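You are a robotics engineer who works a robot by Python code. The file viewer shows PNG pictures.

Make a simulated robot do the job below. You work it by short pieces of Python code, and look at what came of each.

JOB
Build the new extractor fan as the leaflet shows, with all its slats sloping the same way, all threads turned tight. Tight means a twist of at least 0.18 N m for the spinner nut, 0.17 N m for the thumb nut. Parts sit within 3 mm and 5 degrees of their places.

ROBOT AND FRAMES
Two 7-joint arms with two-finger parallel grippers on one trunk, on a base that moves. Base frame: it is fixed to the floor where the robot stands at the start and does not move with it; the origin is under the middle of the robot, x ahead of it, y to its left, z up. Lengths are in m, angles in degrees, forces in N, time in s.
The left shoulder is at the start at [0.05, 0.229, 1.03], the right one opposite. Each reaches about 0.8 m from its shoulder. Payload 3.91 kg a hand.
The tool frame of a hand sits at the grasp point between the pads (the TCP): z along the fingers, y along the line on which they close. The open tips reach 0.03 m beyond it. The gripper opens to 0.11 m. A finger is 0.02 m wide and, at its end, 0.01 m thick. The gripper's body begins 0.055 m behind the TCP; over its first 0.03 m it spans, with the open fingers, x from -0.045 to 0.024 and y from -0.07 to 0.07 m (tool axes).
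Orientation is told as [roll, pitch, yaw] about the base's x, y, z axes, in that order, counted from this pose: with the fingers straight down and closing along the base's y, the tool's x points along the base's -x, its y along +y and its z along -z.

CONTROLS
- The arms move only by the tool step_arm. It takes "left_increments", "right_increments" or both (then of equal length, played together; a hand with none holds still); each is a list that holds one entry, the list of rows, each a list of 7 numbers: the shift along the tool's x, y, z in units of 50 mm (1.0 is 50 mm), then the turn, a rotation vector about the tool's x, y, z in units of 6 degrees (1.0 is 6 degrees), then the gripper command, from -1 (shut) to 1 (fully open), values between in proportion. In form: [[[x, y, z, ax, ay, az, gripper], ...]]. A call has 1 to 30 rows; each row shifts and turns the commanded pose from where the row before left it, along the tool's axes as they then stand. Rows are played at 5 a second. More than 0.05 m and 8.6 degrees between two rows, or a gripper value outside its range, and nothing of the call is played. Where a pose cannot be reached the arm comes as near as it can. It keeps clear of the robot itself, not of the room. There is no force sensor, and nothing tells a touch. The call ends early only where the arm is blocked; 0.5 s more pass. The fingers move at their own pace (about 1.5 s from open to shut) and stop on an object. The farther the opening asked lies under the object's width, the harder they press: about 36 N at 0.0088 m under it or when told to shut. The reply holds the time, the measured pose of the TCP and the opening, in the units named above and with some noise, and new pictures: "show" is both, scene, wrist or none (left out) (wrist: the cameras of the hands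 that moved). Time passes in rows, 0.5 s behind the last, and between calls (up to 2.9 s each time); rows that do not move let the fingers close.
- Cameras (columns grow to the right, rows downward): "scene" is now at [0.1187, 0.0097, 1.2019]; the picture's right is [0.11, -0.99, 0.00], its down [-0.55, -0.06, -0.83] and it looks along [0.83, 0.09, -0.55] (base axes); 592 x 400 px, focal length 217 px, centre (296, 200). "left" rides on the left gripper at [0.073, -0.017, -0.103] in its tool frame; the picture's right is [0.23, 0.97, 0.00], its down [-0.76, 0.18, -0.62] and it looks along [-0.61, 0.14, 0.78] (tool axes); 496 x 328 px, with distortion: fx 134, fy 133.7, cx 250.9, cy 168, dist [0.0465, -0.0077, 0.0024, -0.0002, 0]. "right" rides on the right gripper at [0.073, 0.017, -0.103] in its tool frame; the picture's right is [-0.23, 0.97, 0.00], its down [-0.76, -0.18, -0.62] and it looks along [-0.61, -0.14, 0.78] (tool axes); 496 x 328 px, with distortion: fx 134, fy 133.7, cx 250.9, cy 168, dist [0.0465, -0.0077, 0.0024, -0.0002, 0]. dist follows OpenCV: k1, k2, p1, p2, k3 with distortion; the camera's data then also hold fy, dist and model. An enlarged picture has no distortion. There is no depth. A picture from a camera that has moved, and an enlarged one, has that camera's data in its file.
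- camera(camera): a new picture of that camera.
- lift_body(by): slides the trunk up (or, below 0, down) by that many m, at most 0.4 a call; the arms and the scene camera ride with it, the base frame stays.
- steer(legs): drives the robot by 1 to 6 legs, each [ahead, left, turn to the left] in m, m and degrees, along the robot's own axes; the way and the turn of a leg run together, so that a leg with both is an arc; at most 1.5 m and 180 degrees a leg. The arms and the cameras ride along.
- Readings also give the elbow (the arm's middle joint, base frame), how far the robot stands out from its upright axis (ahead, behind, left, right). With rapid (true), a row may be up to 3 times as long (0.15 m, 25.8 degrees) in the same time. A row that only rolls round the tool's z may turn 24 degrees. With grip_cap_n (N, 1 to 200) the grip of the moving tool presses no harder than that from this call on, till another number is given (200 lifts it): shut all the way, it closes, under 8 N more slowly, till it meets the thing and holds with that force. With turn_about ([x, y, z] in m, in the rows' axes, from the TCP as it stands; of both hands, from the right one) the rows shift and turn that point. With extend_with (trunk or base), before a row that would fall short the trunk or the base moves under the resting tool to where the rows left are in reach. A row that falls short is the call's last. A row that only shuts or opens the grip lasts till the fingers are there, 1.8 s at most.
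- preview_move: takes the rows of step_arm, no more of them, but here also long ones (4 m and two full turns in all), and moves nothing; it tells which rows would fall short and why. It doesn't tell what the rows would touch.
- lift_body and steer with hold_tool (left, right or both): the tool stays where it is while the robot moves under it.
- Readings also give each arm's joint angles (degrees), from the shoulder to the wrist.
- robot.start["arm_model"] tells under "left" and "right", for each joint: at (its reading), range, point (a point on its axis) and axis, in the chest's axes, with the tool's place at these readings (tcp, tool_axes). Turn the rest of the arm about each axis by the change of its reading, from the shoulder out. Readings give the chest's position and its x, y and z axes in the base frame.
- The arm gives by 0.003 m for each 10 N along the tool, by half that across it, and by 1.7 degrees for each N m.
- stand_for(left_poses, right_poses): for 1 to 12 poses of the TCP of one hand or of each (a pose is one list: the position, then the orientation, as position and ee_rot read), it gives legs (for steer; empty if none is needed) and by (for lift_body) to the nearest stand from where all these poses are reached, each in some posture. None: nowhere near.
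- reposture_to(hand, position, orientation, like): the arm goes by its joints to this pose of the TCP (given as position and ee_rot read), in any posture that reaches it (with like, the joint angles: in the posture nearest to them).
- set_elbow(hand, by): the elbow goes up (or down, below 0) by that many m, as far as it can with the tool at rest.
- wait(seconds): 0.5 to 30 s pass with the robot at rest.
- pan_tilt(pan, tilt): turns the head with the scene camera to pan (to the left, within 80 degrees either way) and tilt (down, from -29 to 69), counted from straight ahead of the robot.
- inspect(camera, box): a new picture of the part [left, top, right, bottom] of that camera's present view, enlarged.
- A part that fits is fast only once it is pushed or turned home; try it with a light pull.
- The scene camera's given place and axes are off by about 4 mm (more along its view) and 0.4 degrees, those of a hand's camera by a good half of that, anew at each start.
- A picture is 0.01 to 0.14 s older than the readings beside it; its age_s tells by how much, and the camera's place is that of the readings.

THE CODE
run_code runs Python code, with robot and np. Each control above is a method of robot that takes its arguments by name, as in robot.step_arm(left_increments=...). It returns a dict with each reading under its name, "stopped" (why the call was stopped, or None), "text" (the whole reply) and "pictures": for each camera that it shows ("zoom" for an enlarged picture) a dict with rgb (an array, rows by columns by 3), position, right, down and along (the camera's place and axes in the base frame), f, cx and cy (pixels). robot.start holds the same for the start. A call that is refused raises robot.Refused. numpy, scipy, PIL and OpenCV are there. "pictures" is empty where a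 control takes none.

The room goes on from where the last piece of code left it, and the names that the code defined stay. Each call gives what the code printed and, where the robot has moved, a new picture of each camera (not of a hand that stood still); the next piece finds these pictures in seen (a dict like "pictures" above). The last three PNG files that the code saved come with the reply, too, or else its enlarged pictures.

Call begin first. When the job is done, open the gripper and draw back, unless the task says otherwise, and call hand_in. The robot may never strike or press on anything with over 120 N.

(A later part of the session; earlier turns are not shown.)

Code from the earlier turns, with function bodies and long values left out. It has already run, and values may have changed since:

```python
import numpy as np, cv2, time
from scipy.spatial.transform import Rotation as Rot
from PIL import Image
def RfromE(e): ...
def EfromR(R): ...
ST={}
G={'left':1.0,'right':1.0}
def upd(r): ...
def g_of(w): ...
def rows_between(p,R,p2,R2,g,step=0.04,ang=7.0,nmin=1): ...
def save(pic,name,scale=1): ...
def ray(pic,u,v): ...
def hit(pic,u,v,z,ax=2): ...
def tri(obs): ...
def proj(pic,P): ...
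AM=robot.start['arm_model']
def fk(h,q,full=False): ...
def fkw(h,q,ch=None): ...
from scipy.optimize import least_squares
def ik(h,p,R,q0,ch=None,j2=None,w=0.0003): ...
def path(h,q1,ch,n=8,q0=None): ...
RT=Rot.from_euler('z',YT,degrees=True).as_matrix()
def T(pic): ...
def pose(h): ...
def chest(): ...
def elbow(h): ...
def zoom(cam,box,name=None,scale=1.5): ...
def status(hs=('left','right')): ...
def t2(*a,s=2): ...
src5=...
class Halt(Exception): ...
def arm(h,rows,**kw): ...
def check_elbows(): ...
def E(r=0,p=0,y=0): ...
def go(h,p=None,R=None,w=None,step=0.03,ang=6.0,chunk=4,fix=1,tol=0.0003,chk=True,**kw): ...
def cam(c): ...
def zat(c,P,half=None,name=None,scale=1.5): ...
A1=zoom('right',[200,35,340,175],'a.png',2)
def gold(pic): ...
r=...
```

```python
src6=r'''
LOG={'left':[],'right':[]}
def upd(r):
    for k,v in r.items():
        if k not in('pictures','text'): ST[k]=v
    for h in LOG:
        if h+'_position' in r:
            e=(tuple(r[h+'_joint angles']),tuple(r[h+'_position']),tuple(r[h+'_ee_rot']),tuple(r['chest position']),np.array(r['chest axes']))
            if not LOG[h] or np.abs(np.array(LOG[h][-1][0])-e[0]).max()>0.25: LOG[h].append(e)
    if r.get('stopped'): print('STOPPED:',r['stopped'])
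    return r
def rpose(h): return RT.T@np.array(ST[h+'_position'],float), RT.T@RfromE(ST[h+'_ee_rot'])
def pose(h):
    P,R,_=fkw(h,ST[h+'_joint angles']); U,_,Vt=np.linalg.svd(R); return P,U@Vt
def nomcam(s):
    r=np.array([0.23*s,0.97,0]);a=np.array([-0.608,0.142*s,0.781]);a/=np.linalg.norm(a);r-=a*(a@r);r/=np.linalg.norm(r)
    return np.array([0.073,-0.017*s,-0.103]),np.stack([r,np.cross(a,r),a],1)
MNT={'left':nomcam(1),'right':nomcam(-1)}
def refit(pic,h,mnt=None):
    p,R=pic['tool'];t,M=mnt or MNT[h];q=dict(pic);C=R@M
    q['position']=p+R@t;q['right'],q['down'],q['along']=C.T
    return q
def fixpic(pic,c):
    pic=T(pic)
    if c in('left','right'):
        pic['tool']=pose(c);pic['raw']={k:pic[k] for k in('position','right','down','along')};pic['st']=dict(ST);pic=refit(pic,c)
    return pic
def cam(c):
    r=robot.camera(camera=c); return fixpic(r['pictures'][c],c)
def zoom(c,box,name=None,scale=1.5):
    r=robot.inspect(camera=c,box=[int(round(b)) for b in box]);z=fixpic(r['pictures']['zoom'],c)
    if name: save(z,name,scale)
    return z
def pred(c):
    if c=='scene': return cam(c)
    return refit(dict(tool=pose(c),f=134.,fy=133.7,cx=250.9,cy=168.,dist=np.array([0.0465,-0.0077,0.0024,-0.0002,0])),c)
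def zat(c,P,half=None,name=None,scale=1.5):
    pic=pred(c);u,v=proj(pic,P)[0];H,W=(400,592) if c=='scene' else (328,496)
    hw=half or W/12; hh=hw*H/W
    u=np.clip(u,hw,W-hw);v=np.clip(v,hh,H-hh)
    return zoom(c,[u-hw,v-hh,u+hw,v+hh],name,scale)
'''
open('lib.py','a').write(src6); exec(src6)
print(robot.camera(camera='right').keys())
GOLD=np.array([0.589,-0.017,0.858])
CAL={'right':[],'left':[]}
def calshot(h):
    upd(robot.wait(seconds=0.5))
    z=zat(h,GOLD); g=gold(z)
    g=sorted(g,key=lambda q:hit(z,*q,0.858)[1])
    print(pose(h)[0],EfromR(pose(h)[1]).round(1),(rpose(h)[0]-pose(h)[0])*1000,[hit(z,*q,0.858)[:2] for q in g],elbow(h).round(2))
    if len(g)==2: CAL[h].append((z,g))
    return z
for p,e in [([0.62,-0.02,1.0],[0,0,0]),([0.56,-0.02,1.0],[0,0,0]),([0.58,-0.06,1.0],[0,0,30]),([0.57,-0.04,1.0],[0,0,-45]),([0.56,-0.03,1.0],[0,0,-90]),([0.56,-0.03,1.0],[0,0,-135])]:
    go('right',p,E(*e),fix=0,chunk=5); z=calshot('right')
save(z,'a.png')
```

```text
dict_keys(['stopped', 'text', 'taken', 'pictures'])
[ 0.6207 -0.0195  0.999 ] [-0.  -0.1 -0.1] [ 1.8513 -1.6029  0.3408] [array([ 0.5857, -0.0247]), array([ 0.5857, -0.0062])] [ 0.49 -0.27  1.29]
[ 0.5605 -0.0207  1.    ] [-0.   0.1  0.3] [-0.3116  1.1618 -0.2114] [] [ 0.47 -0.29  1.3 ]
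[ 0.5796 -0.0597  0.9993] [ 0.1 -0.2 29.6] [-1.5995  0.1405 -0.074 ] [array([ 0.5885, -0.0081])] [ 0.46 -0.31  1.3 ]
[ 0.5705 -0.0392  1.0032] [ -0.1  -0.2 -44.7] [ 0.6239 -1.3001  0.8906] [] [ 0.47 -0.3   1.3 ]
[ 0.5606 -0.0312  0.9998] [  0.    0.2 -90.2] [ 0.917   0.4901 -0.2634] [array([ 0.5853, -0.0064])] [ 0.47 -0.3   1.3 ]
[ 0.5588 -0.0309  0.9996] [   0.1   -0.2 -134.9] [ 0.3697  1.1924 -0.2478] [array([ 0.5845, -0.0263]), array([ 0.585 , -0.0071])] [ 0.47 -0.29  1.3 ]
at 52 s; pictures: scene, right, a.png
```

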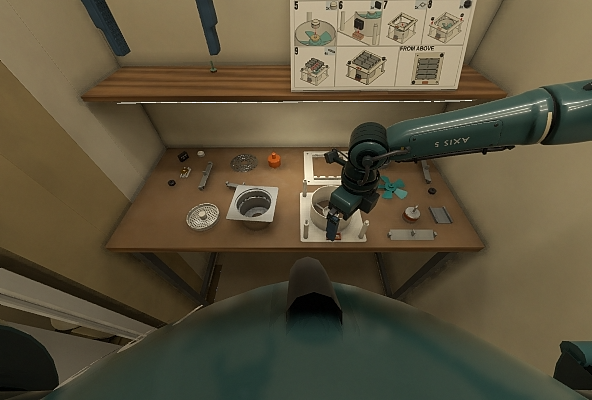

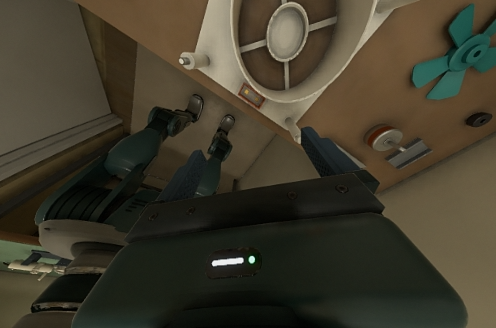

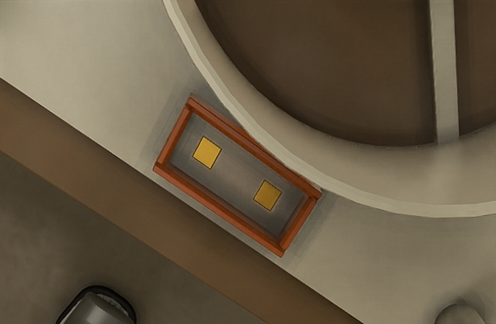

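```python
def gold(pic):
    hsv=cv2.cvtColor(pic['rgb'],cv2.COLOR_RGB2HSV_FULL).astype(float);H=hsv[...,0]*360/256;Sx=hsv[...,1]/255
    m=(H>35)&(H<58)&(Sx>0.55)&(hsv[...,2]>45)
    m=cv2.morphologyEx(m.astype(np.uint8),cv2.MORPH_OPEN,np.ones((3,3),np.uint8))
    n,lab,st,ce=cv2.connectedComponentsWithStats(m)
    out=[]
    for i in range(1,n):
        if st[i,4]>30 and np.linalg.norm(hit(pic,*ce[i],0.858)-GOLD)<0.018: out.append(ce[i]+0.5)
    return out
CAL={'right':[],'left':[]}; ims=[]
def run_cal(h,L):
    for p,e in L:
        go(h,p,E(*e),fix=0,chunk=6); z=calshot(h); im=z['rgb'].copy()
        for q in gold(z): cv2.circle(im,(int(q[0]),int(q[1])),2,(0,0,255),-1)
        ims.append(cv2.resize(im,(372,243)))
def sheet(ims,name,n=4):
    ims=list(ims)
    while len(ims)%n: ims.append(ims[0]*0)
    Image.fromarray(np.vstack([np.hstack(ims[i:i+n]) for i in range(0,len(ims),n)])).save(name)
run_cal('right',[([0.56,-0.03,1.0],[0,0,-135]),([0.54,-0.02,1.0],[0,0,-180]),([0.54,0.0,1.0],[0,0,-150]),([0.58,0.03,1.0],[0,0,-90]),([0.56,-0.03,1.1],[0,0,-90]),([0.58,-0.01,1.0],[0,0,-60]),([0.62,-0.02,1.0],[0,0,0]),([0.62,-0.08,1.0],[0,0,30]),([0.60,-0.03,1.06],[0,15,0]),([0.67,-0.02,1.0],[0,0,0]),([0.63,0.05,1.03],[10,0,0]),([0.61,-0.07,1.0],[-10,0,0])])
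sheet(ims,'a.png')
```

```text
[ 0.5598 -0.029   1.0006] [   0.    -0.2 -134.9] [ 1.3375 -0.147  -0.1101] [array([ 0.5849, -0.0262]), array([ 0.5851, -0.0067])] [ 0.47 -0.29  1.3 ]
[ 0.54   -0.0196  0.9996] [  -0.     0.1 -179.9] [ 0.2543  1.4722 -2.0762] [array([ 0.5853, -0.026 ]), array([ 0.5855, -0.0065])] [ 0.48 -0.29  1.3 ]
[0.54   0.0004 1.0004] [  -0.1    0.1 -150.1] [ 1.8467  0.9539 -0.0013] [array([ 0.5837, -0.025 ]), array([ 0.5839, -0.0055])] [ 0.48 -0.27  1.3 ]
[0.5804 0.0299 0.9987] [  0.3  -0.1 -90.2] [1.0078 0.2747 1.2819] [array([ 0.5843, -0.0238]), array([ 0.5844, -0.005 ])] [ 0.5  -0.24  1.29]
[ 0.5588 -0.0282  1.1009] [ -0.1  -0.1 -89.8] [ 0.2631  1.7603 -1.0852] [array([ 0.5847, -0.0263]), array([ 0.5849, -0.0067])] [ 0.46 -0.31  1.34]
[ 0.5808 -0.0083  0.9997] [ -0.1   0.4 -60.1] [-0.2581  0.1459  0.2578] [array([ 0.5851, -0.0241]), array([ 0.5853, -0.0048])] [ 0.48 -0.28  1.29]
[ 0.6204 -0.0243  1.0013] [ 0.2  0.2 -0.3] [ 0.6867 -0.5946 -0.2673] [array([ 0.586 , -0.0263]), array([ 0.5862, -0.0069])] [ 0.48 -0.27  1.28]
[ 0.6214 -0.0785  0.9994] [-0.3 -0.3 30.3] [-0.0996 -1.4938 -0.5008] [array([ 0.5879, -0.0265]), array([ 0.5881, -0.007 ])] [ 0.46 -0.31  1.28]
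[ 0.6011 -0.0277  1.0602] [-0.1 15.2 -0.2] [ 0.8411 -1.6556 -1.2953] [array([ 0.5865, -0.026 ]), array([ 0.5868, -0.0064])] [ 0.48 -0.27  1.3 ]
[ 0.6692 -0.0201  0.9997] [-0.2 -0.1  0.1] [-0.6164 -1.2549  0.4278] [array([ 0.5879, -0.025 ]), array([ 0.5881, -0.0056])] [ 0.49 -0.25  1.28]
[0.6285 0.0486 1.0282] [10.2 -0.   0. ] [ 0.4099 -1.281   0.0498] [array([ 0.5856, -0.0237]), array([ 0.5859, -0.0042])] [ 0.5  -0.24  1.29]
[ 0.6121 -0.0699  1.0007] [-10.1   0.2  -0.2] [ 0.3644 -0.7155  0.8293] [array([ 0.5863, -0.0269]), array([ 0.5866, -0.0074])] [ 0.48 -0.28  1.3 ]
at 78 s; pictures: scene, right, a.png
```

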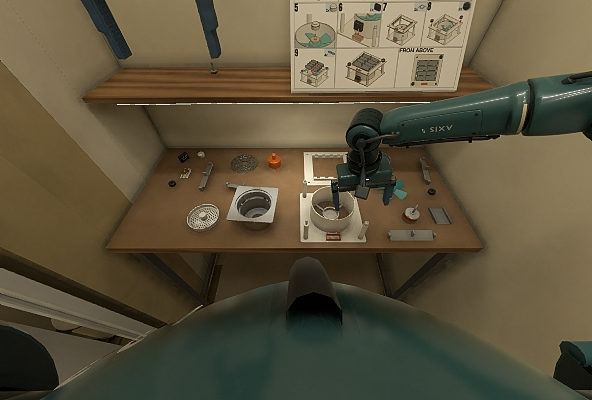

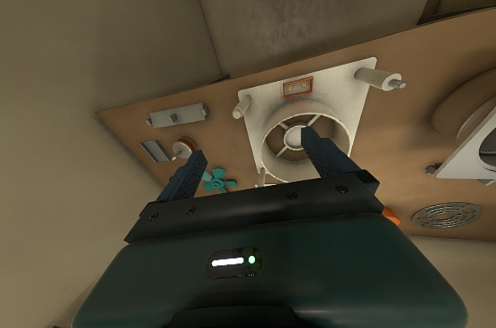

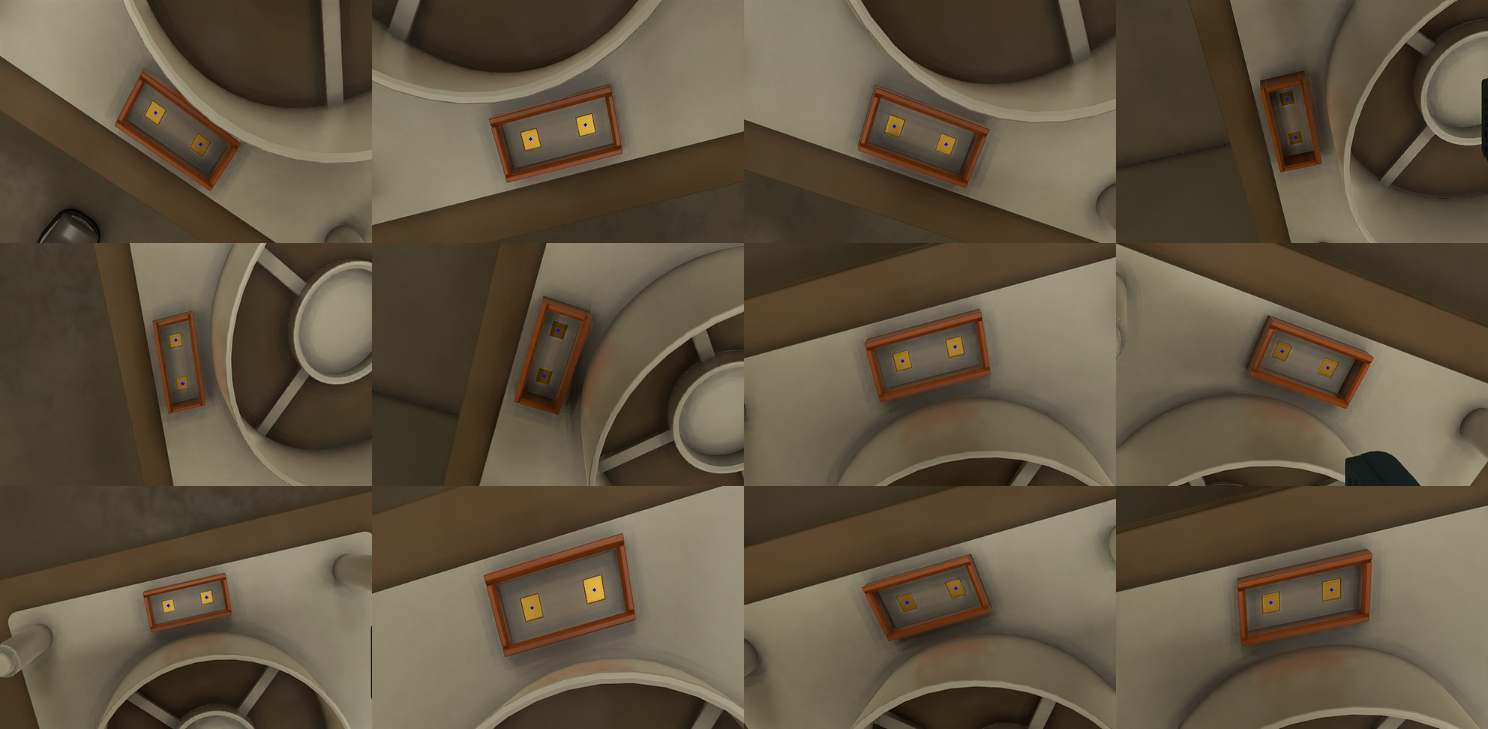

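```python
def mnt_of(x,h):
    t,M=nomcam(1 if h=='left' else -1); return t+x[:3]/1000, M@Rot.from_rotvec(np.radians(x[3:6])).as_matrix()
def handeye(h,data,toolf):
    tools=[toolf(z) for z,g in data]
    def res(x,pr=True):
        m=mnt_of(x,h);o=[]
        for (z,g),tl in zip(data,tools):
            z=dict(z);z['tool']=tl;q=refit(z,h,m)
            for j in(0,1):
                P=x[6+3*j:9+3*j]/1000;d=np.linalg.norm(P-q['position'])
                o+=list((proj(q,P)[0]-g[j])/q['f']*d*1000/0.4)
        if pr: o+=list(x[:3]/2.5)+list(x[3:6]/0.3)
        return np.array(o)
    x0=np.r_[np.zeros(6),586,-26,858,586,-6,858]
    s=least_squares(res,x0);r=res(s.x,False)*0.4
    cov=np.linalg.inv(s.jac.T@s.jac)
    print(s.x.round(2),'rms mm',r.std().round(3));print('   sd',np.sqrt(np.diag(cov)).round(2))
    return s.x,r.reshape(-1,4)
h='right'
x,r=handeye(h,CAL[h],lambda z:z['tool']);print(r.round(1)[:,:2].T)
cs=np.array([z['st']['chest position'] for z,g in CAL[h]]);Cs=np.array([z['st']['chest axes'] for z,g in CAL[h]])
print(cs.mean(0),cs.std(0),Cs.std(0).max())
def tool_mean(z):
    P,R,_=fkw(h,z['st'][h+'_joint angles'],(RT.T@cs.mean(0),RT.T@Cs.mean(0).T));return P,R
x2,r=handeye(h,CAL[h],tool_mean);print(r.round(1)[:,:2].T)
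def tool_read(z): return RT.T@np.array(z['st'][h+'_position']),RT.T@RfromE(z['st'][h+'_ee_rot'])
x3,r=handeye(h,CAL[h],tool_read)
print(np.c_[cs,np.array([z['st']['robot x, y, heading'] for z,g in CAL[h]]),Cs[:,0,1],Cs[:,0,2],Cs[:,1,2]])
```

```text
[  1.54   0.84  -1.63   0.06   0.22  -0.6  585.7  -25.69 852.19 585.68  -5.68 852.5 ] rms mm 0.538
   sd [0.51 0.56 0.76 0.11 0.1  0.09 0.1  0.12 1.01 0.1  0.11 1.01]
[[-0.5 -0.2  0.2  0.4  0.4 -0.5  0.9 -0.4 -0.4  0.  -0.   0.2]
 [-0.5  1.  -0.7 -0.1  0.1  0.9  0.2 -1.2  0.  -0.3 -0.1  0.7]]
[0.1373 0.1065 1.268 ] [0.0003 0.0008 0.0025] 3.72677996249965e-05
[  1.78   2.97  -3.44  -0.1   -0.01  -0.8  585.84 -25.37 853.8  585.81  -5.33 854.32] rms mm 0.565
   sd [0.52 0.57 0.77 0.11 0.1  0.09 0.1  0.12 1.01 0.1  0.11 1.02]
[[-0.4 -0.1 -0.  -0.6  0.1 -0.5  0.6 -0.7  0.4  0.7 -0.6  0.6]
 [-0.9 -0.  -0.3  1.1  0.6  0.4 -0.2 -1.1 -0.9  0.6  0.6  0.2]]
[  3.18   0.78   0.02  -0.47   0.34  -0.24 586.61 -25.84 852.63 586.69  -5.96 852.74] rms mm 0.645
   sd [0.51 0.56 0.76 0.11 0.1  0.09 0.1  0.12 1.   0.1  0.11 1.  ]
[[ 0.1376  0.1054  1.2659  0.1356  0.1095  8.2     0.1446  0.      0.    ]
 [ 0.1376  0.1054  1.2659  0.1356  0.1095  8.2     0.1446  0.      0.    ]
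 [ 0.137   0.1051  1.2662  0.1356  0.1095  8.2     0.1446  0.      0.    ]
 [ 0.1369  0.1059  1.2703  0.1356  0.1095  8.2     0.1446  0.      0.    ]
 [ 0.137   0.106   1.2706  0.1356  0.1095  8.2     0.1446 -0.0001  0.    ]
 [ 0.1375  0.107   1.2687  0.1356  0.1095  8.2     0.1446  0.      0.    ]
 [ 0.1373  0.1064  1.2658  0.1356  0.1095  8.2     0.1446  0.      0.    ]
 [ 0.1373  0.1073  1.2656  0.1356  0.1095  8.2     0.1446  0.      0.    ]
 [ 0.1373  0.1073  1.2656  0.1356  0.1095  8.2     0.1446  0.      0.    ]
 [ 0.1378  0.1074  1.2695  0.1356  0.1095  8.2     0.1446  0.      0.    ]
 [ 0.1371  0.1068  1.2735  0.1356  0.1095  8.2     0.1446  0.      0.    ]
 [ 0.1368  0.1075  1.2679  0.1356  0.1095  8.2     0.1446  0.     -0.0001]]
at 78 s; pictures: none, as the robot has not moved
```

```python
def tool_m2(z):
    c=cs.mean(0).copy();c[2]=z['st']['chest position'][2]
    P,R,_=fkw(h,z['st'][h+'_joint angles'],(RT.T@c,RT.T@Cs.mean(0).T));return P,R
x4,r=handeye(h,CAL[h],tool_m2);print(r.round(1)[:,:2].T)
def tool_avg(z):
    a,Ra=tool_m2(z);b,Rb=tool_read(z);return 0.6*a+0.4*b,Ra
x5,r=handeye(h,CAL[h],tool_avg)
for q,p,e,c,C in LOG['right']:
    P,R=fk('right',q);P=C.T@P+np.array(c);R=C.T@R
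    print(np.array(q).round(0),((np.array(p)-P)*1000).round(1),np.degrees(Rot.from_matrix(RfromE(e)@R.T).as_rotvec()).round(2),((np.array(c)-cs.mean(0))*1000).round(1))
print([z['st']['trunk travel left (down, up)'] for z,g in CAL[h]])
```

```text
[  1.14   2.52  -2.92   0.01  -0.02  -0.58 585.91 -25.54 854.25 585.96  -5.59 854.5 ] rms mm 0.339
   sd [0.51 0.56 0.76 0.11 0.1  0.09 0.1  0.12 1.01 0.1  0.11 1.01]
[[-0.2 -0.2  0.5 -0.3 -0.2 -0.5  0.1 -0.2  0.1  0.2  0.   0.5]
 [-0.4  0.  -0.2  0.4  0.2  0.4  0.4 -0.7 -0.4  0.5 -0.1 -0.1]]
[  1.88   1.9   -1.39  -0.16   0.1   -0.45 586.16 -25.69 853.1  586.22  -5.76 853.3 ] rms mm 0.398
   sd [0.51 0.56 0.76 0.11 0.1  0.09 0.1  0.12 1.01 0.1  0.11 1.01]
[  96.   27. -112.   94.  -86.   70. -114.] [ 1.8 -1.1  0.2] [-0.04 -0.08 -0.  ] [-0.4 -0.1  0.7]
[  97.   31. -114.  109.  -90.   69. -104.] [ 0.3  0.9 -0.1] [-0.15 -0.12  0.07] [ 0.1 -0.6  2.9]
[  99.   36. -116.  107.  -89.   68. -141.] [-2.  -0.1 -0.4] [-0.02  0.06 -0.08] [ 1.4 -0.1 -2.3]
[  99.   36. -116.  107.  -89.   68. -141.] [-1.6 -0.1 -0.1] [ 0.07 -0.13  0.22] [ 1.5  0.1 -2.3]
[  99.   35. -114.  108.  -89.   69. -110.] [-2.1 -0.4  0.2] [-0.07 -0.09  0.04] [ 1.5  0.2 -2.3]
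[ 100.   34. -115.  108.  -88.   69.  -81.] [-0.6 -1.5 -0.1] [-0.12  0.08 -0.12] [ 0.6  0.7 -3.4]
[  99.   34. -115.  108.  -89.   69.  -62.] [ 0.8 -1.3  1. ] [-0.1  -0.15 -0.22] [ 0.6  0.7 -3.4]
[  99.   32. -115.  109.  -89.   69.  -32.] [0.5 0.5 0.1] [-0.06 -0.22 -0.12] [ 0.  -0.6 -2.5]
[  99.   33. -115.  110.  -90.   69.  -14.] [ 1.3  0.2 -0. ] [-0.08  0.12 -0.04] [ 0.  -0.5 -2.5]
[  98.   32. -115.  110.  -90.   68.   14.] [0.8 0.7 1.3] [ 0.06 -0.04  0.16] [0.3 0.8 2.4]
[ 100.   32. -116.  110.  -89.   68.   31.] [ 0.3  1.3 -0.5] [-0.04  0.03 -0.01] [ 0.3 -1.1 -2.2]
[ 100.   32. -116.  110.  -89.   68.   30.] [ 1.3  0.  -0.1] [ 0.01 -0.09  0.11] [ 0.3 -1.1 -2.1]
[  99.   32. -115.  112.  -90.   68.   68.] [ 0.2  1.  -0. ] [-0.01  0.03  0.11] [ 0.3 -1.  -2.1]
[  99.   31. -115.  113.  -91.   68.   80.] [ 0.   1.5 -2.1] [0.06 0.02 0.04] [ 0.3 -1.1 -2.1]
[  99.   28. -114.  111.  -90.   68.   52.] [ 1.   1.3 -0.1] [-0.02 -0.04 -0.02] [-0.3 -1.3 -1.8]
[  97.   24. -113.  105.  -89.   69.   16.] [1.  1.  0.7] [-0.02  0.01  0.07] [-0.3 -0.6  2.3]
[  96.   21. -112.   99.  -88.   70.  -13.] [0.4 0.6 1.4] [0.01 0.05 0.  ] [-0.5 -0.6  2.3]
[ 107.   35. -106.  111.  -79.   79.  -17.] [ 0.7  1.4 -0.5] [ 0.09 -0.15 -0.19] [-0.4 -0.5  2.6]
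[  96.   28. -112.  103.  -89.   70.  -47.] [-0.   0.5  0.8] [0.08 0.08 0.07] [0.2 0.4 0.7]
[  95.   29. -111.   99.  -88.   71.  -84.] [ 1.3 -0.2  1.1] [-0.05  0.14  0.03] [0.2 0.5 0.7]
[  95.   28. -110.   95.  -86.   72. -115.] [ 0.5 -0.8 -0.9] [-0.06 -0.02  0.  ] [ 0.  -0.1 -2.2]
[  96.   37. -112.   98.  -88.   71. -150.] [ 0.4 -1.7 -0.8] [-0.01  0.02 -0.1 ] [ 0.   0.8 -2.4]
[  99.   27. -107.   88.  -68.   86. -123.] [ 1.  -1.8 -1.8] [-0.13  0.09 -0.01] [ 0.   0.8 -2.4]
[  94.   23. -111.   81.  -83.   72. -124.] [-0.6 -1.2  0.2] [ 0.03 -0.01  0.05] [0.3 0.8 1.5]
[  94.   22. -106.   90.  -82.   66. -115.] [ 0.6 -1.1  0.1] [ 0.1   0.12 -0.03] [0.1 0.1 5.5]
[ 100.   29. -118.   97.  -88.   76. -114.] [ 0.5 -0.7  0.5] [-0.09 -0.04  0.04] [-0.4  0.9 -0.5]
[[-0.489, 0.014], [-0.489, 0.014], [-0.489, 0.014], [-0.489, 0.014], [-0.489, 0.014], [-0.489, 0.014], [-0.489, 0.014], [-0.489, 0.014], [-0.489, 0.014], [-0.489, 0.014], [-0.494, 0.009], [-0.489, 0.014]]
at 78 s; pictures: none, as the robot has not moved
```

```python
src7=r'''
CH={}
def freeze(c=None,C=None):
    CH['xy']=np.array(ST['chest position'][:2] if c is None else c[:2]);C=np.array(ST['chest axes'] if C is None else C)
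    CH['C']=Rot.from_euler('z',np.arctan2(C[0,1],C[0,0])).as_matrix()
def chest(): return RT.T@np.r_[CH['xy'],ST['chest position'][2]],RT.T@CH['C']
def samp(pic,uv,gray=True):
    im=pic['rgb'].astype(np.float32)
    uv=np.asarray(uv,np.float32)-0.5
    return cv2.remap(im,uv[...,0],uv[...,1],cv2.INTER_CUBIC,borderMode=cv2.BORDER_CONSTANT)
def top(pic,c,half,name=None,px=800,grid=0.005,gain=1.0,marks=(),circ=()):
    """top-down view of the plane z=c[2]; up = +u, left = +v"""
    s=(np.arange(px)+0.5)/px*2*half-half
    V,U=np.meshgrid(c[1]-s,c[0]-s);P=np.stack([U,V,np.full_like(U,c[2])],-1)
    im=np.clip(samp(pic,proj(pic,P.reshape(-1,3)).reshape(px,px,2))*gain,0,255).astype(np.uint8)
    k=px/2/half;to=lambda u,v:(int(round((c[1]-v)*k+px/2-0.5)),int(round((c[0]-u)*k+px/2-0.5)))
    if grid:
        for u in np.arange(np.ceil((c[0]-half)/grid),(c[0]+half)/grid)*grid:
            y=to(u,0)[1];cv2.line(im,(0,y),(8,y),(255,255,0),1);cv2.putText(im,'%.0f'%(u*1000),(10,y+4),0,0.4,(255,255,0),1)
            for v in np.arange(np.ceil((c[1]-half)/grid),(c[1]+half)/grid)*grid: cv2.circle(im,to(u,v),1,(0,255,255),-1)
        for v in np.arange(np.ceil((c[1]-half)/grid),(c[1]+half)/grid)*grid:
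            x=to(0,v)[0];cv2.line(im,(x,0),(x,8),(255,255,0),1);cv2.putText(im,'%.0f'%(v*1000),(x-14,22),0,0.4,(255,255,0),1)
    for m in marks: cv2.drawMarker(im,to(m[0],m[1]),(255,0,0),cv2.MARKER_CROSS,12,1)
    for m in circ: cv2.circle(im,to(m[0],m[1]),int(round(m[2]*k)),(255,0,0),1)
    if name: Image.fromarray(im).save(name)
    return im
def ring(c,r,n=72,a0=0,a1=360):
    a=np.radians(np.linspace(a0,a1,n,endpoint=False));return np.stack([c[0]+r*np.cos(a),c[1]+r*np.sin(a),np.full(n,c[2])],1)
def over(pic,sets,name=None,scale=2,gain=1.0,cols=[(255,0,0),(0,255,0),(0,160,255),(255,255,0),(255,0,255)],rad=1):
    im=cv2.resize(np.clip(pic['rgb']*gain,0,255).astype(np.uint8),None,fx=scale,fy=scale,interpolation=cv2.INTER_CUBIC)
    for i,P in enumerate(sets):
        for u,v in proj(pic,P)*scale-0.5:
            if abs(u)<5000 and abs(v)<5000: cv2.circle(im,(int(round(u)),int(round(v))),rad,cols[i%len(cols)],-1)
    if name: Image.fromarray(im).save(name)
    return im
def edges(pic,c,r,w,sign=0,n=72,a0=0,a1=360,thr=4):
    """edge pixels near a level circle; sign +1: brighter outside, -1: darker outside"""
    a=np.radians(np.linspace(a0,a1,n,endpoint=False));t=np.linspace(-w,w,41)
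    P=np.stack([c[0]+np.outer(np.cos(a),r+t),c[1]+np.outer(np.sin(a),r+t),np.full((n,41),c[2])],-1)
    uv=proj(pic,P.reshape(-1,3)).reshape(n,41,2);I=samp(pic,uv)
    I=cv2.GaussianBlur(I,(7,1),1.2);d=np.gradient(I,axis=1)
    s=np.linalg.norm(d,axis=2) if sign==0 else sign*d.mean(2)*1.7
    H,W=pic['rgb'].shape[:2];out=[]
    for i in range(n):
        if uv[i].min()<2 or uv[i,:,0].max()>W-2 or uv[i,:,1].max()>H-2: continue
        j=int(np.argmax(s[i,2:-2]))+2;pl=np.linalg.norm(uv[i,1]-uv[i,0])
        if s[i,j]/pl<thr or j in(2,38): continue
        den=s[i,j-1]-2*s[i,j]+s[i,j+1];o=0.5*(s[i,j-1]-s[i,j+1])/den if den<0 else 0
        out.append(uv[i,j]+o*(uv[i,j+1]-uv[i,j-1])/2)
    return np.array(out).reshape(-1,2)
def hits(pic,uv,z):
    x=(uv[:,0]-pic['cx'])/pic['f'];y=(uv[:,1]-pic['cy'])/pic['f']
    d=pic['along']+np.outer(x,pic['right'])+np.outer(y,pic['down'])
    return pic['position']+d*((z-pic['position'][2])/d[:,2])[:,None]
def fitc(pics,c,r,w=0.0015,sign=0,free='xyr',arcs=None,it=3,thr=4,verb=True):
    x=np.array([*c,r],float);idx=['xyzr'.index(k) for k in free]
    for k in range(it):
        Es=[edges(p,x[:3],x[3],w*(0.7**k),sign,thr=thr,**(dict(a0=arcs[i][0],a1=arcs[i][1]) if arcs else {})) for i,p in enumerate(pics)]
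        def res(y):
            xx=x.copy();xx[idx]=y/1000
            return np.concatenate([np.linalg.norm(hits(p,e,xx[2])[:,:2]-xx[:2],axis=1)-xx[3] for p,e in zip(pics,Es)])*1000
        s=least_squares(res,x[idx]*1000,loss='cauchy',f_scale=0.2);x[idx]=s.x/1000
    if verb: print('circle mm',(x*1000).round(2),'n',[len(e) for e in Es],'mad',np.median(np.abs(s.fun)).round(3))
    return x[:3],x[3]
'''
open('lib.py','a').write(src7); exec(src7)
freeze(cs.mean(0),Cs.mean(0)); MNT['right']=mnt_of(x4,'right'); print(MNT['right'])
CUP=np.array([0.666,-0.0155,0.867]); V=[]
for p,e in [([0.70,-0.015,1.0],[0,0,0]),([0.666,0.0,1.0],[0,0,-90]),([0.666,-0.03,1.0],[0,0,-180])]:
    go('right',p,E(*e),fix=0,chunk=6); upd(robot.wait(seconds=0.5)); V.append(zat('right',CUP))
status(('right',))
sheet([top(z,CUP,0.04,px=600) for z in V],'a.png',3)
```

```text
(array([ 0.0741,  0.0195, -0.1059]), array([[-0.2219, -0.7624, -0.6078],
       [ 0.9751, -0.1703, -0.1423],
       [ 0.005 , -0.6243,  0.7812]]))
right [ 0.6654 -0.031   1.    ] [  0.   -0.1 179.6] open 0.11 J [101.2, 21.8, -121.3, 82.8, -74.9, 65.1, 55.0] el [ 0.494 -0.243  1.31 ]
chest [0.1513 0.0853 1.2649] hd 8.2 out [0.615, 0.295, 0.453, 0.401] t 88.7
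at 89 s; pictures: scene, right, a.png
```

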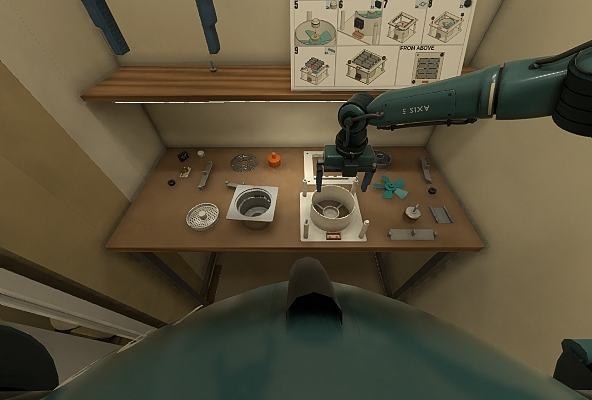

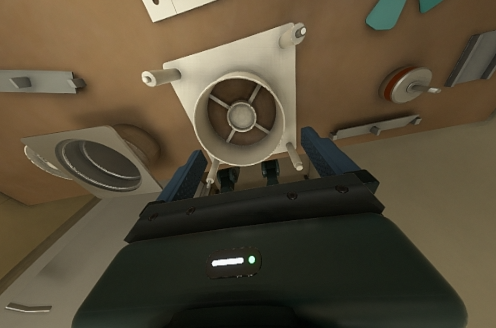

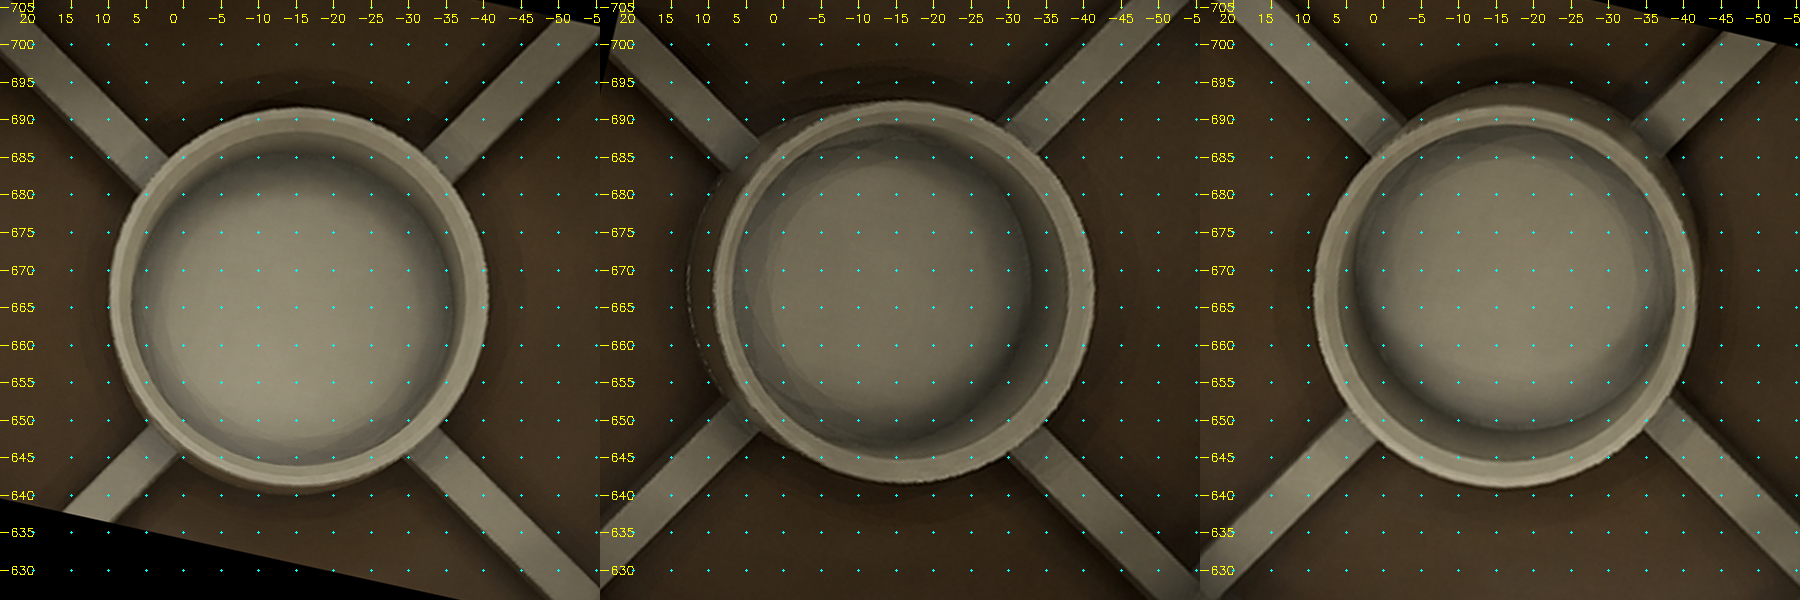

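```python
CUP,rc=fitc(V,[0.6667,-0.016,0.867],0.0252,sign=-1,free='xyzr')
for z in V: fitc([z],CUP,rc,sign=-1)
go('right',[0.66,-0.08,1.0],E(0,0,-90),fix=0,chunk=6); status(('right',))
go('right',[0.66,-0.14,1.0],E(0,0,-90),fix=0,chunk=1); status(('right',))
r=upd(robot.set_elbow(hand='right',by=0.03)); status(('right',)); print(r['text'][-300:])
```

```text
circle mm [666.65 -16.   867.04  25.39] n [61, 72, 72] mad 0.253
circle mm [666.44 -15.38 867.04  25.18] n [72] mad 0.069
circle mm [667.06 -16.08 867.04  25.37] n [72] mad 0.082
circle mm [666.47 -16.15 867.04  25.43] n [72] mad 0.071
right [ 0.6615 -0.08    1.0003] [  0.   -0.3 -89.5] open 0.11 J [99.3, 30.6, -117.8, 86.7, -80.2, 68.0, -38.3] el [ 0.476 -0.286  1.302]
chest [0.1513 0.0853 1.2653] hd 8.2 out [0.581, 0.295, 0.453, 0.445] t 92.9
right [ 0.6593 -0.1423  0.999 ] [  0.    0.3 -90.3] open 0.11 J [99.7, 39.6, -118.5, 88.6, -81.2, 67.9, -44.4] el [ 0.45  -0.327  1.298]
chest [0.1513 0.0853 1.2653] hd 8.2 out [0.579, 0.295, 0.453, 0.486] t 94.1
right [ 0.6597 -0.1416  0.9986] [  0.1   0.1 -90.2] open 0.11 J [106.4, 35.8, -129.4, 88.5, -74.0, 61.5, -45.9] el [ 0.456 -0.316  1.326]
chest [0.1513 0.0853 1.2649] hd 8.2 out [0.579, 0.295, 0.454, 0.473] t 95.0
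6, 1.3265]
trunk travel left (down, up): [-0.484, 0.019]
robot x, y, heading: [0.1356, 0.1095, 8.2]
stands out: [0.579, 0.295, 0.454, 0.473]
chest position: [0.1374, 0.1073, 1.2649]
chest axes: [[0.9895, 0.1446, 0.0001], [-0.1446, 0.9895, 0.0001], [-0.0001, -0.0001, 1.0]]
head pan, tilt: [0.0, 49.9]
at 95 s; pictures: scene, right
```

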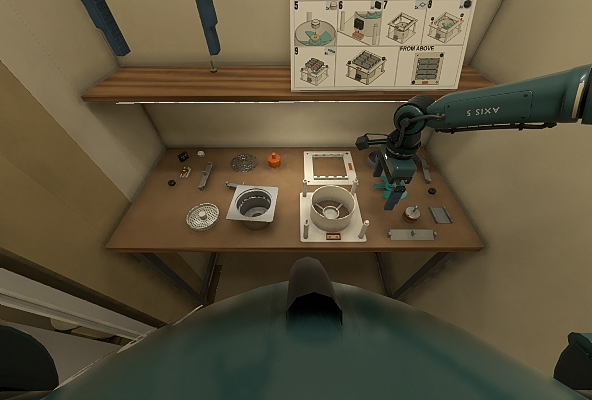

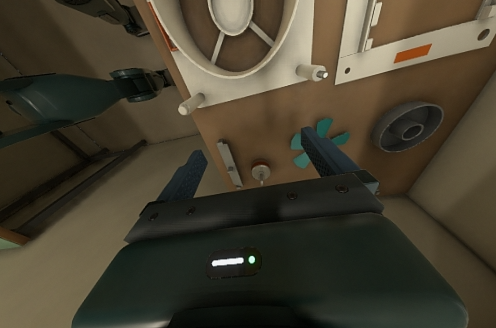

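```python
src8=r'''
def ikz(h,p,R,q0,ez,ch=None):
    """IK with the elbow at height ez (as near as it can)"""
    c,C=ch or chest();pc=C.T@(np.array(p)-c);Rc=C.T@R
    lo,hi=np.array(AM[h]['range']).T
    q0=np.clip(np.array(q0,float),lo+0.01,hi-0.01)
    def f(q):
        P,RR,pts,_=fk(h,q,True)
        return [*(P-pc)*10,*Rot.from_matrix(Rc.T@RR).as_rotvec(),(pts[3][2]+c[2]-ez)*0.05,*(q-q0)*2e-6]
    s=least_squares(f,q0,bounds=(lo,hi));e=np.array(f(s.x))
    return s.x,np.linalg.norm(e[:3])*100,np.degrees(np.linalg.norm(e[3:6]))
def scan(h,p,R,ch=None,zs=(0.95,1.05,1.1,1.15,1.2,1.3,1.4),q0=(60,30,-60,90,-120,90,-120)):
    print(h,p,EfromR(R).round(0))
    for ez in zs:
        q,e1,e2=ikz(h,p,R,q0,ez,ch);pts=fkw(h,q,ch)[2]
        print('   ',q.round(0),'err %.1f %.1f'%(e1,e2),'el',pts[3].round(3),'wr',pts[5].round(3))
'''
open('lib.py','a').write(src8); exec(src8)
ch=(np.array([0.151,0.085,1.28]),np.eye(3))
scan('right',[0.655,-0.265,0.9],E(0,0,-90),ch)
scan('right',[0.655,-0.265,1.01],E(0,0,-90),ch)
scan('right',[0.666,-0.016,1.01],E(0,0,-90),ch)
scan('right',[0.666,-0.016,0.9],E(0,0,-90),ch)
```

```text
right [0.655, -0.265, 0.9] [  0.   0. -90.]
    [  29.   18.   -0.   76. -164.  105.  -94.] err 0.0 0.0 el [ 0.361 -0.238  1.031] wr [ 0.655 -0.265  1.09 ]
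    [  30.   27.  -14.   76. -149.  101.  -85.] err 0.0 0.0 el [ 0.358 -0.282  1.05 ] wr [ 0.655 -0.265  1.09 ]
    [  38.   41.  -39.   76. -128.   90.  -73.] err 0.0 0.0 el [ 0.364 -0.338  1.1  ] wr [ 0.655 -0.265  1.09 ]
    [  51.   48.  -64.   76. -113.   80.  -67.] err 0.0 0.0 el [ 0.378 -0.364  1.15 ] wr [ 0.655 -0.265  1.09 ]
    [  68.   51.  -91.   76. -100.   69.  -64.] err 0.0 0.0 el [ 0.396 -0.372  1.2  ] wr [ 0.655 -0.265  1.09 ]
    [  98.   39. -146.   75.  -64.   44.  -68.] err 0.0 0.0 el [ 0.45  -0.329  1.3  ] wr [ 0.655 -0.265  1.09 ]
    [  99.   38. -147.   75.  -63.   44.  -68.] err 0.0 0.0 el [ 0.45  -0.328  1.301] wr [ 0.655 -0.265  1.09 ]
right [0.655, -0.265, 1.01] [  0.   0. -90.]
    [  39.   33.  -16.   85. -140.  115.  -78.] err 0.0 0.0 el [ 0.38  -0.309  1.087] wr [ 0.655 -0.265  1.2  ]
    [  39.   33.  -16.   85. -140.  115.  -78.] err 0.0 0.0 el [ 0.38  -0.309  1.087] wr [ 0.655 -0.265  1.2  ]
    [  40.   37.  -22.   85. -134.  112.  -75.] err 0.0 0.0 el [ 0.378 -0.325  1.1  ] wr [ 0.655 -0.265  1.2  ]
    [  50.   48.  -42.   85. -118.  101.  -67.] err 0.0 0.0 el [ 0.376 -0.365  1.15 ] wr [ 0.655 -0.265  1.2  ]
    [  63.   54.  -65.   85. -105.   91.  -63.] err 0.0 0.0 el [ 0.379 -0.385  1.2  ] wr [ 0.655 -0.265  1.2  ]
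    [  98.   54. -117.   85.  -83.   70.  -61.] err 0.0 0.0 el [ 0.398 -0.384  1.3  ] wr [ 0.655 -0.265  1.2  ]
    [ 115.   44. -147.   85.  -64.   55.  -66.] err 0.0 0.0 el [ 0.418 -0.35   1.364] wr [ 0.655 -0.265  1.2  ]
right [0.666, -0.016, 1.01] [  0.   0. -90.]
    [  48.    9.  -38.   81. -143.  115.  -51.] err 0.0 0.0 el [ 0.442 -0.182  1.088] wr [ 0.666 -0.016  1.2  ]
    [  48.    9.  -38.   81. -143.  115.  -51.] err 0.0 0.0 el [ 0.442 -0.182  1.088] wr [ 0.666 -0.016  1.2  ]
    [  51.   13.  -43.   81. -137.  112.  -47.] err 0.0 0.0 el [ 0.448 -0.198  1.1  ] wr [ 0.666 -0.016  1.2  ]
    [  62.   21.  -62.   81. -119.  101.  -39.] err 0.0 0.0 el [ 0.468 -0.236  1.15 ] wr [ 0.666 -0.016  1.2  ]
    [  73.   24.  -80.   81. -106.   91.  -34.] err 0.0 0.0 el [ 0.481 -0.253  1.2  ] wr [ 0.666 -0.016  1.2  ]
    [  95.   22. -113.   81.  -81.   70.  -33.] err 0.0 0.0 el [ 0.495 -0.242  1.3  ] wr [ 0.666 -0.016  1.2  ]
    [ 114.    6. -147.   81.  -46.   48.  -46.] err 0.0 0.0 el [ 0.49  -0.168  1.391] wr [ 0.666 -0.016  1.2  ]
right [0.666, -0.016, 0.9] [  0.   0. -90.]
    [  36.    1.  -26.   72. -164.  104.  -64.] err 0.0 0.0 el [ 0.396 -0.139  1.039] wr [ 0.666 -0.016  1.09 ]
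    [  39.    6.  -36.   72. -153.  101.  -58.] err 0.0 0.0 el [ 0.409 -0.166  1.05 ] wr [ 0.666 -0.016  1.09 ]
    [  52.   17.  -62.   72. -129.   90.  -45.] err 0.0 0.0 el [ 0.443 -0.218  1.1  ] wr [ 0.666 -0.016  1.09 ]
    [  64.   21.  -83.   72. -113.   80.  -39.] err 0.0 0.0 el [ 0.468 -0.234  1.15 ] wr [ 0.666 -0.016  1.09 ]
    [  75.   20. -103.   72.  -98.   69.  -35.] err 0.0 0.0 el [ 0.488 -0.232  1.2  ] wr [ 0.666 -0.016  1.09 ]
    [  97.    6. -144.   72.  -58.   44.  -42.] err 0.0 0.0 el [ 0.51  -0.165  1.3  ] wr [ 0.666 -0.016  1.09 ]
    [  98.    5. -147.   72.  -55.   42.  -43.] err 0.0 0.0 el [ 0.51  -0.158  1.305] wr [ 0.666 -0.016  1.09 ]
at 95 s; pictures: none, as the robot has not moved
```

```python
go('right',[0.666,-0.016,1.0],E(0,0,-90),fix=0,chunk=6)
r=upd(robot.set_elbow(hand='right',by=-0.22)); status(('right',))
go('right',[0.66,-0.14,1.0],E(0,0,-90),fix=0,chunk=2); status(('right',))
go('right',[0.655,-0.2,0.99],E(0,0,-90),fix=0,chunk=1); status(('right',))
```

```text
right [ 0.6645 -0.0151  1.0028] [ -0.1   0.1 -89.9] open 0.11 J [54.2, 14.6, -47.1, 82.0, -131.7, 111.2, -44.5] el [ 0.454 -0.207  1.096]
chest [0.1513 0.0853 1.2635] hd 8.2 out [0.583, 0.295, 0.453, 0.365] t 98.7
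right [ 0.6599 -0.1387  1.0004] [ -0.1  -0.  -90.1] open 0.11 J [57.4, 37.0, -55.7, 88.1, -116.4, 101.2, -49.3] el [ 0.424 -0.315  1.142]
chest [0.1513 0.0853 1.2706] hd 8.2 out [0.579, 0.295, 0.456, 0.477] t 100.9
right [ 0.6565 -0.2011  0.9874] [ -0.1  -0.  -90.1] open 0.11 J [55.0, 44.6, -54.5, 87.4, -114.7, 97.5, -56.5] el [ 0.398 -0.351  1.149]
chest [0.1513 0.0853 1.2706] hd 8.2 out [0.576, 0.295, 0.456, 0.508] t 102.8
at 103 s; pictures: scene, right
```

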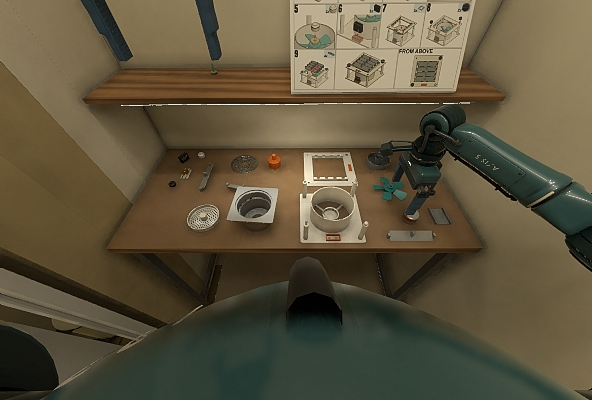

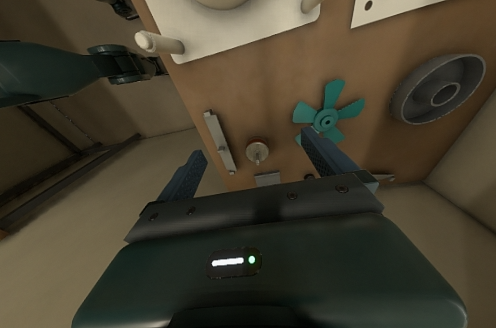

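```python
src9=r'''
ELIM={'right':-0.335,'left':0.49}; EDIR={'right':-0.1,'left':0.1}
def check_elbows(fixit=True):
    for h,s in(('right',-1),('left',1)):
        if fixit and s*elbow(h)[1]>s*ELIM[h]:
            try: upd(robot.set_elbow(hand=h,by=EDIR[h]))
            except robot.Refused as e: print('set_elbow refused',e)
    if elbow('right')[1]<-0.365 or elbow('left')[1]>0.52:
        status(); raise Halt('elbow near wall')
'''
open('lib.py','a').write(src9); exec(src9)
check_elbows(); status(('right',))
MOT=np.array([0.656,-0.265,0.881]); VM=[]
for p,e in [([0.656,-0.245,0.975],[0,0,-90]),([0.665,-0.245,0.975],[0,0,0])]:
    go('right',p,E(*e),fix=0,chunk=3,step=0.015); upd(robot.wait(seconds=0.5)); VM.append(zat('right',MOT));status(('right',))
sheet([top(z,MOT,0.04,px=600) for z in VM],'a.png',2)
sheet([cv2.resize(z['rgb'],None,fx=1.5,fy=1.5) for z in VM],'b.png',2)
```

```text
right [ 0.6567 -0.2013  0.9887] [ -0.1   0.  -90.2] open 0.11 J [39.5, 28.9, -23.1, 87.3, -139.5, 114.1, -69.3] el [ 0.389 -0.288  1.067]
chest [0.1513 0.0853 1.2713] hd 8.2 out [0.576, 0.295, 0.455, 0.441] t 104.1
right [ 0.6575 -0.244   0.9752] [  0.   -0.1 -89.7] open 0.11 J [40.3, 37.1, -27.7, 84.4, -132.2, 107.3, -71.5] el [ 0.378 -0.324  1.09 ]
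chest [0.1513 0.0853 1.27  ] hd 8.2 out [0.576, 0.295, 0.455, 0.48] t 106.2
right [ 0.6631 -0.2462  0.9735] [ 0.2 -0.1 -0. ] open 0.11 J [36.5, 25.9, -12.0, 82.5, -149.0, 114.1, -171.9] el [ 0.385 -0.273  1.055]
chest [0.1513 0.0853 1.2701] hd 8.2 out [0.557, 0.295, 0.455, 0.424] t 115.5
at 115 s; pictures: scene, right, a.png, b.png
```

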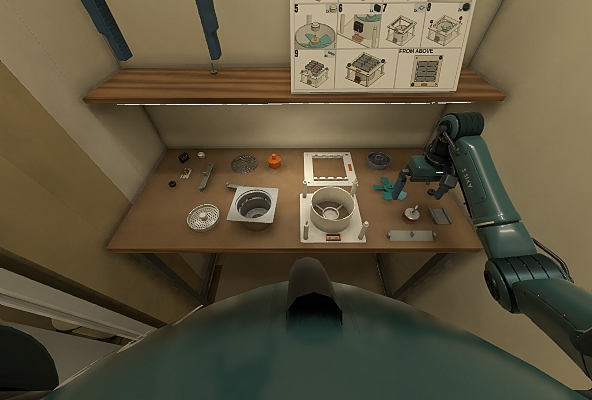

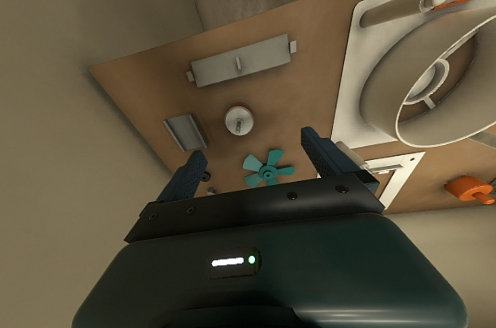

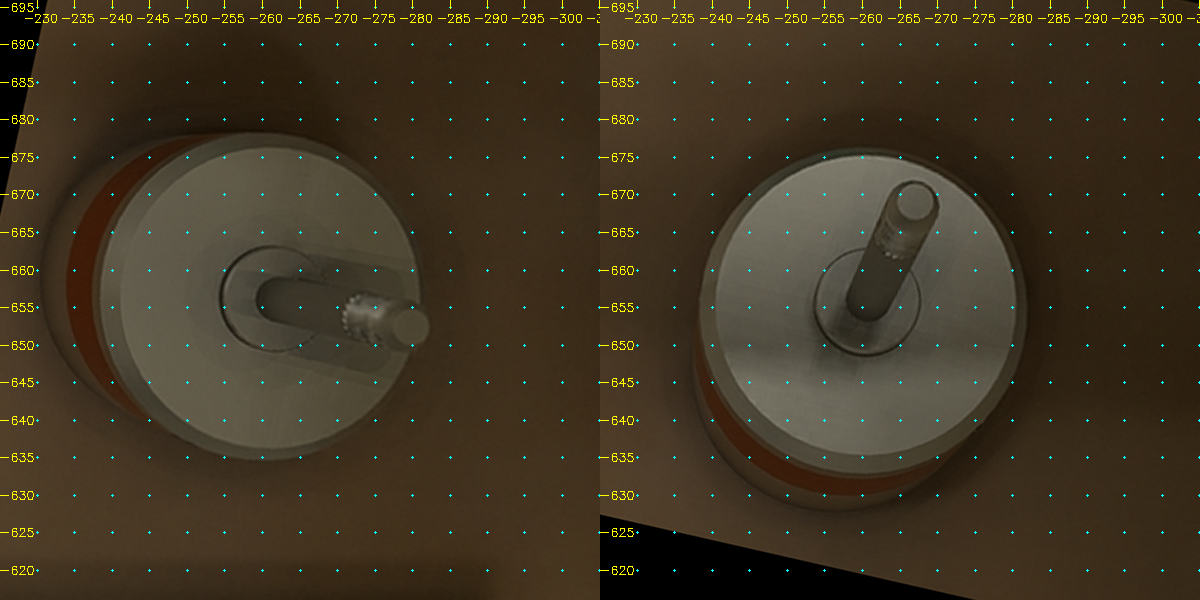

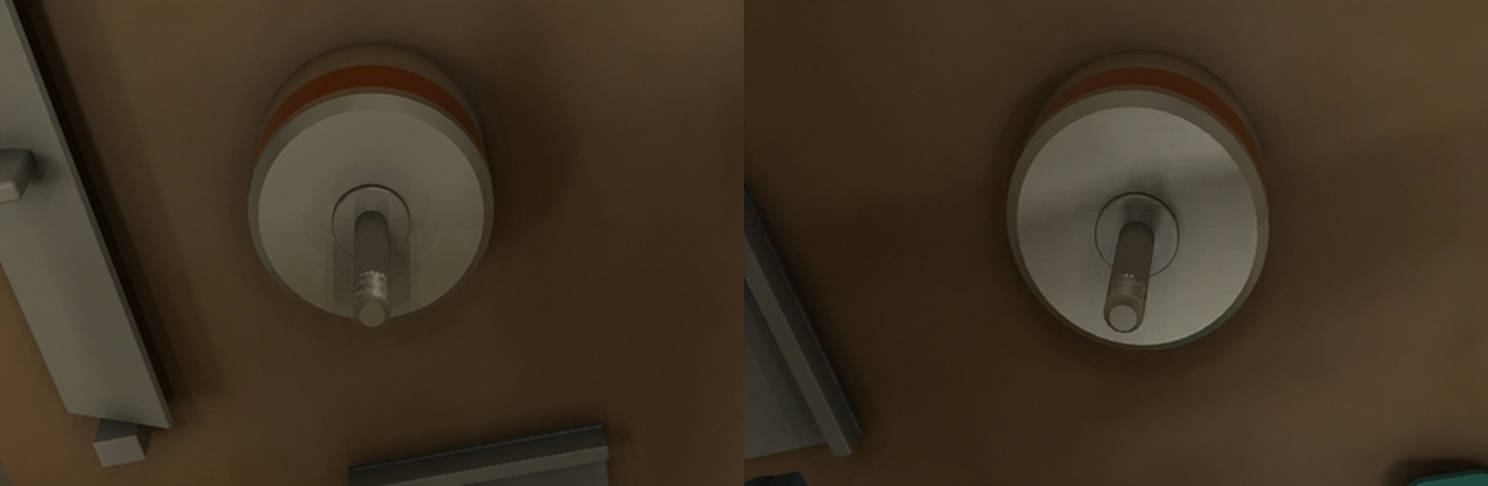

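```python
MOT,rm=fitc(VM,[0.6558,-0.261,0.880],0.020,w=0.0012,free='xyzr')
print(tri([(VM[0],372/1.5,315/1.5),(VM[1],(1123-744)/1.5,318/1.5)]))
go('right',[MOT[0],MOT[1],0.975],E(0,0,-90),w=0.062,fix=0,chunk=3,step=0.015,ang=7);upd(robot.wait(seconds=0.5));status(('right',))
def fingers(h):
    p,R=pose(h);w=ST[h+'_opening']/2;P=[]
    for s in(-1,1):
        for x in np.linspace(-0.01,0.01,11): P+= [[x,s*w,0.03],[x,s*(w+0.01),0.03]]
        for z in np.linspace(0,0.03,7): P+= [[-0.01,s*w,z],[0.01,s*w,z]]
    return np.array(P)@R.T+p
p,R=pose('right'); z=zat('right',p+R[:,2]*0.02,half=55); over(z,[fingers('right')],'a.png',scale=2.5,gain=2)
```

```text
circle mm [ 655.69 -260.69  879.92   20.12] n [56, 72] mad 0.102
(array([ 0.6561, -0.2609,  0.9141]), [0.59, 0.59])
right [ 0.6564 -0.2603  0.9755] [ -0.1  -0.2 -90.1] open 0.0619 J [35.7, 27.8, -11.3, 83.5, -148.0, 114.6, -82.6] el [ 0.379 -0.282  1.058]
chest [0.1513 0.0853 1.2695] hd 8.2 out [0.562, 0.295, 0.455, 0.434] t 122.1
at 122 s; pictures: scene, right, a.png
```

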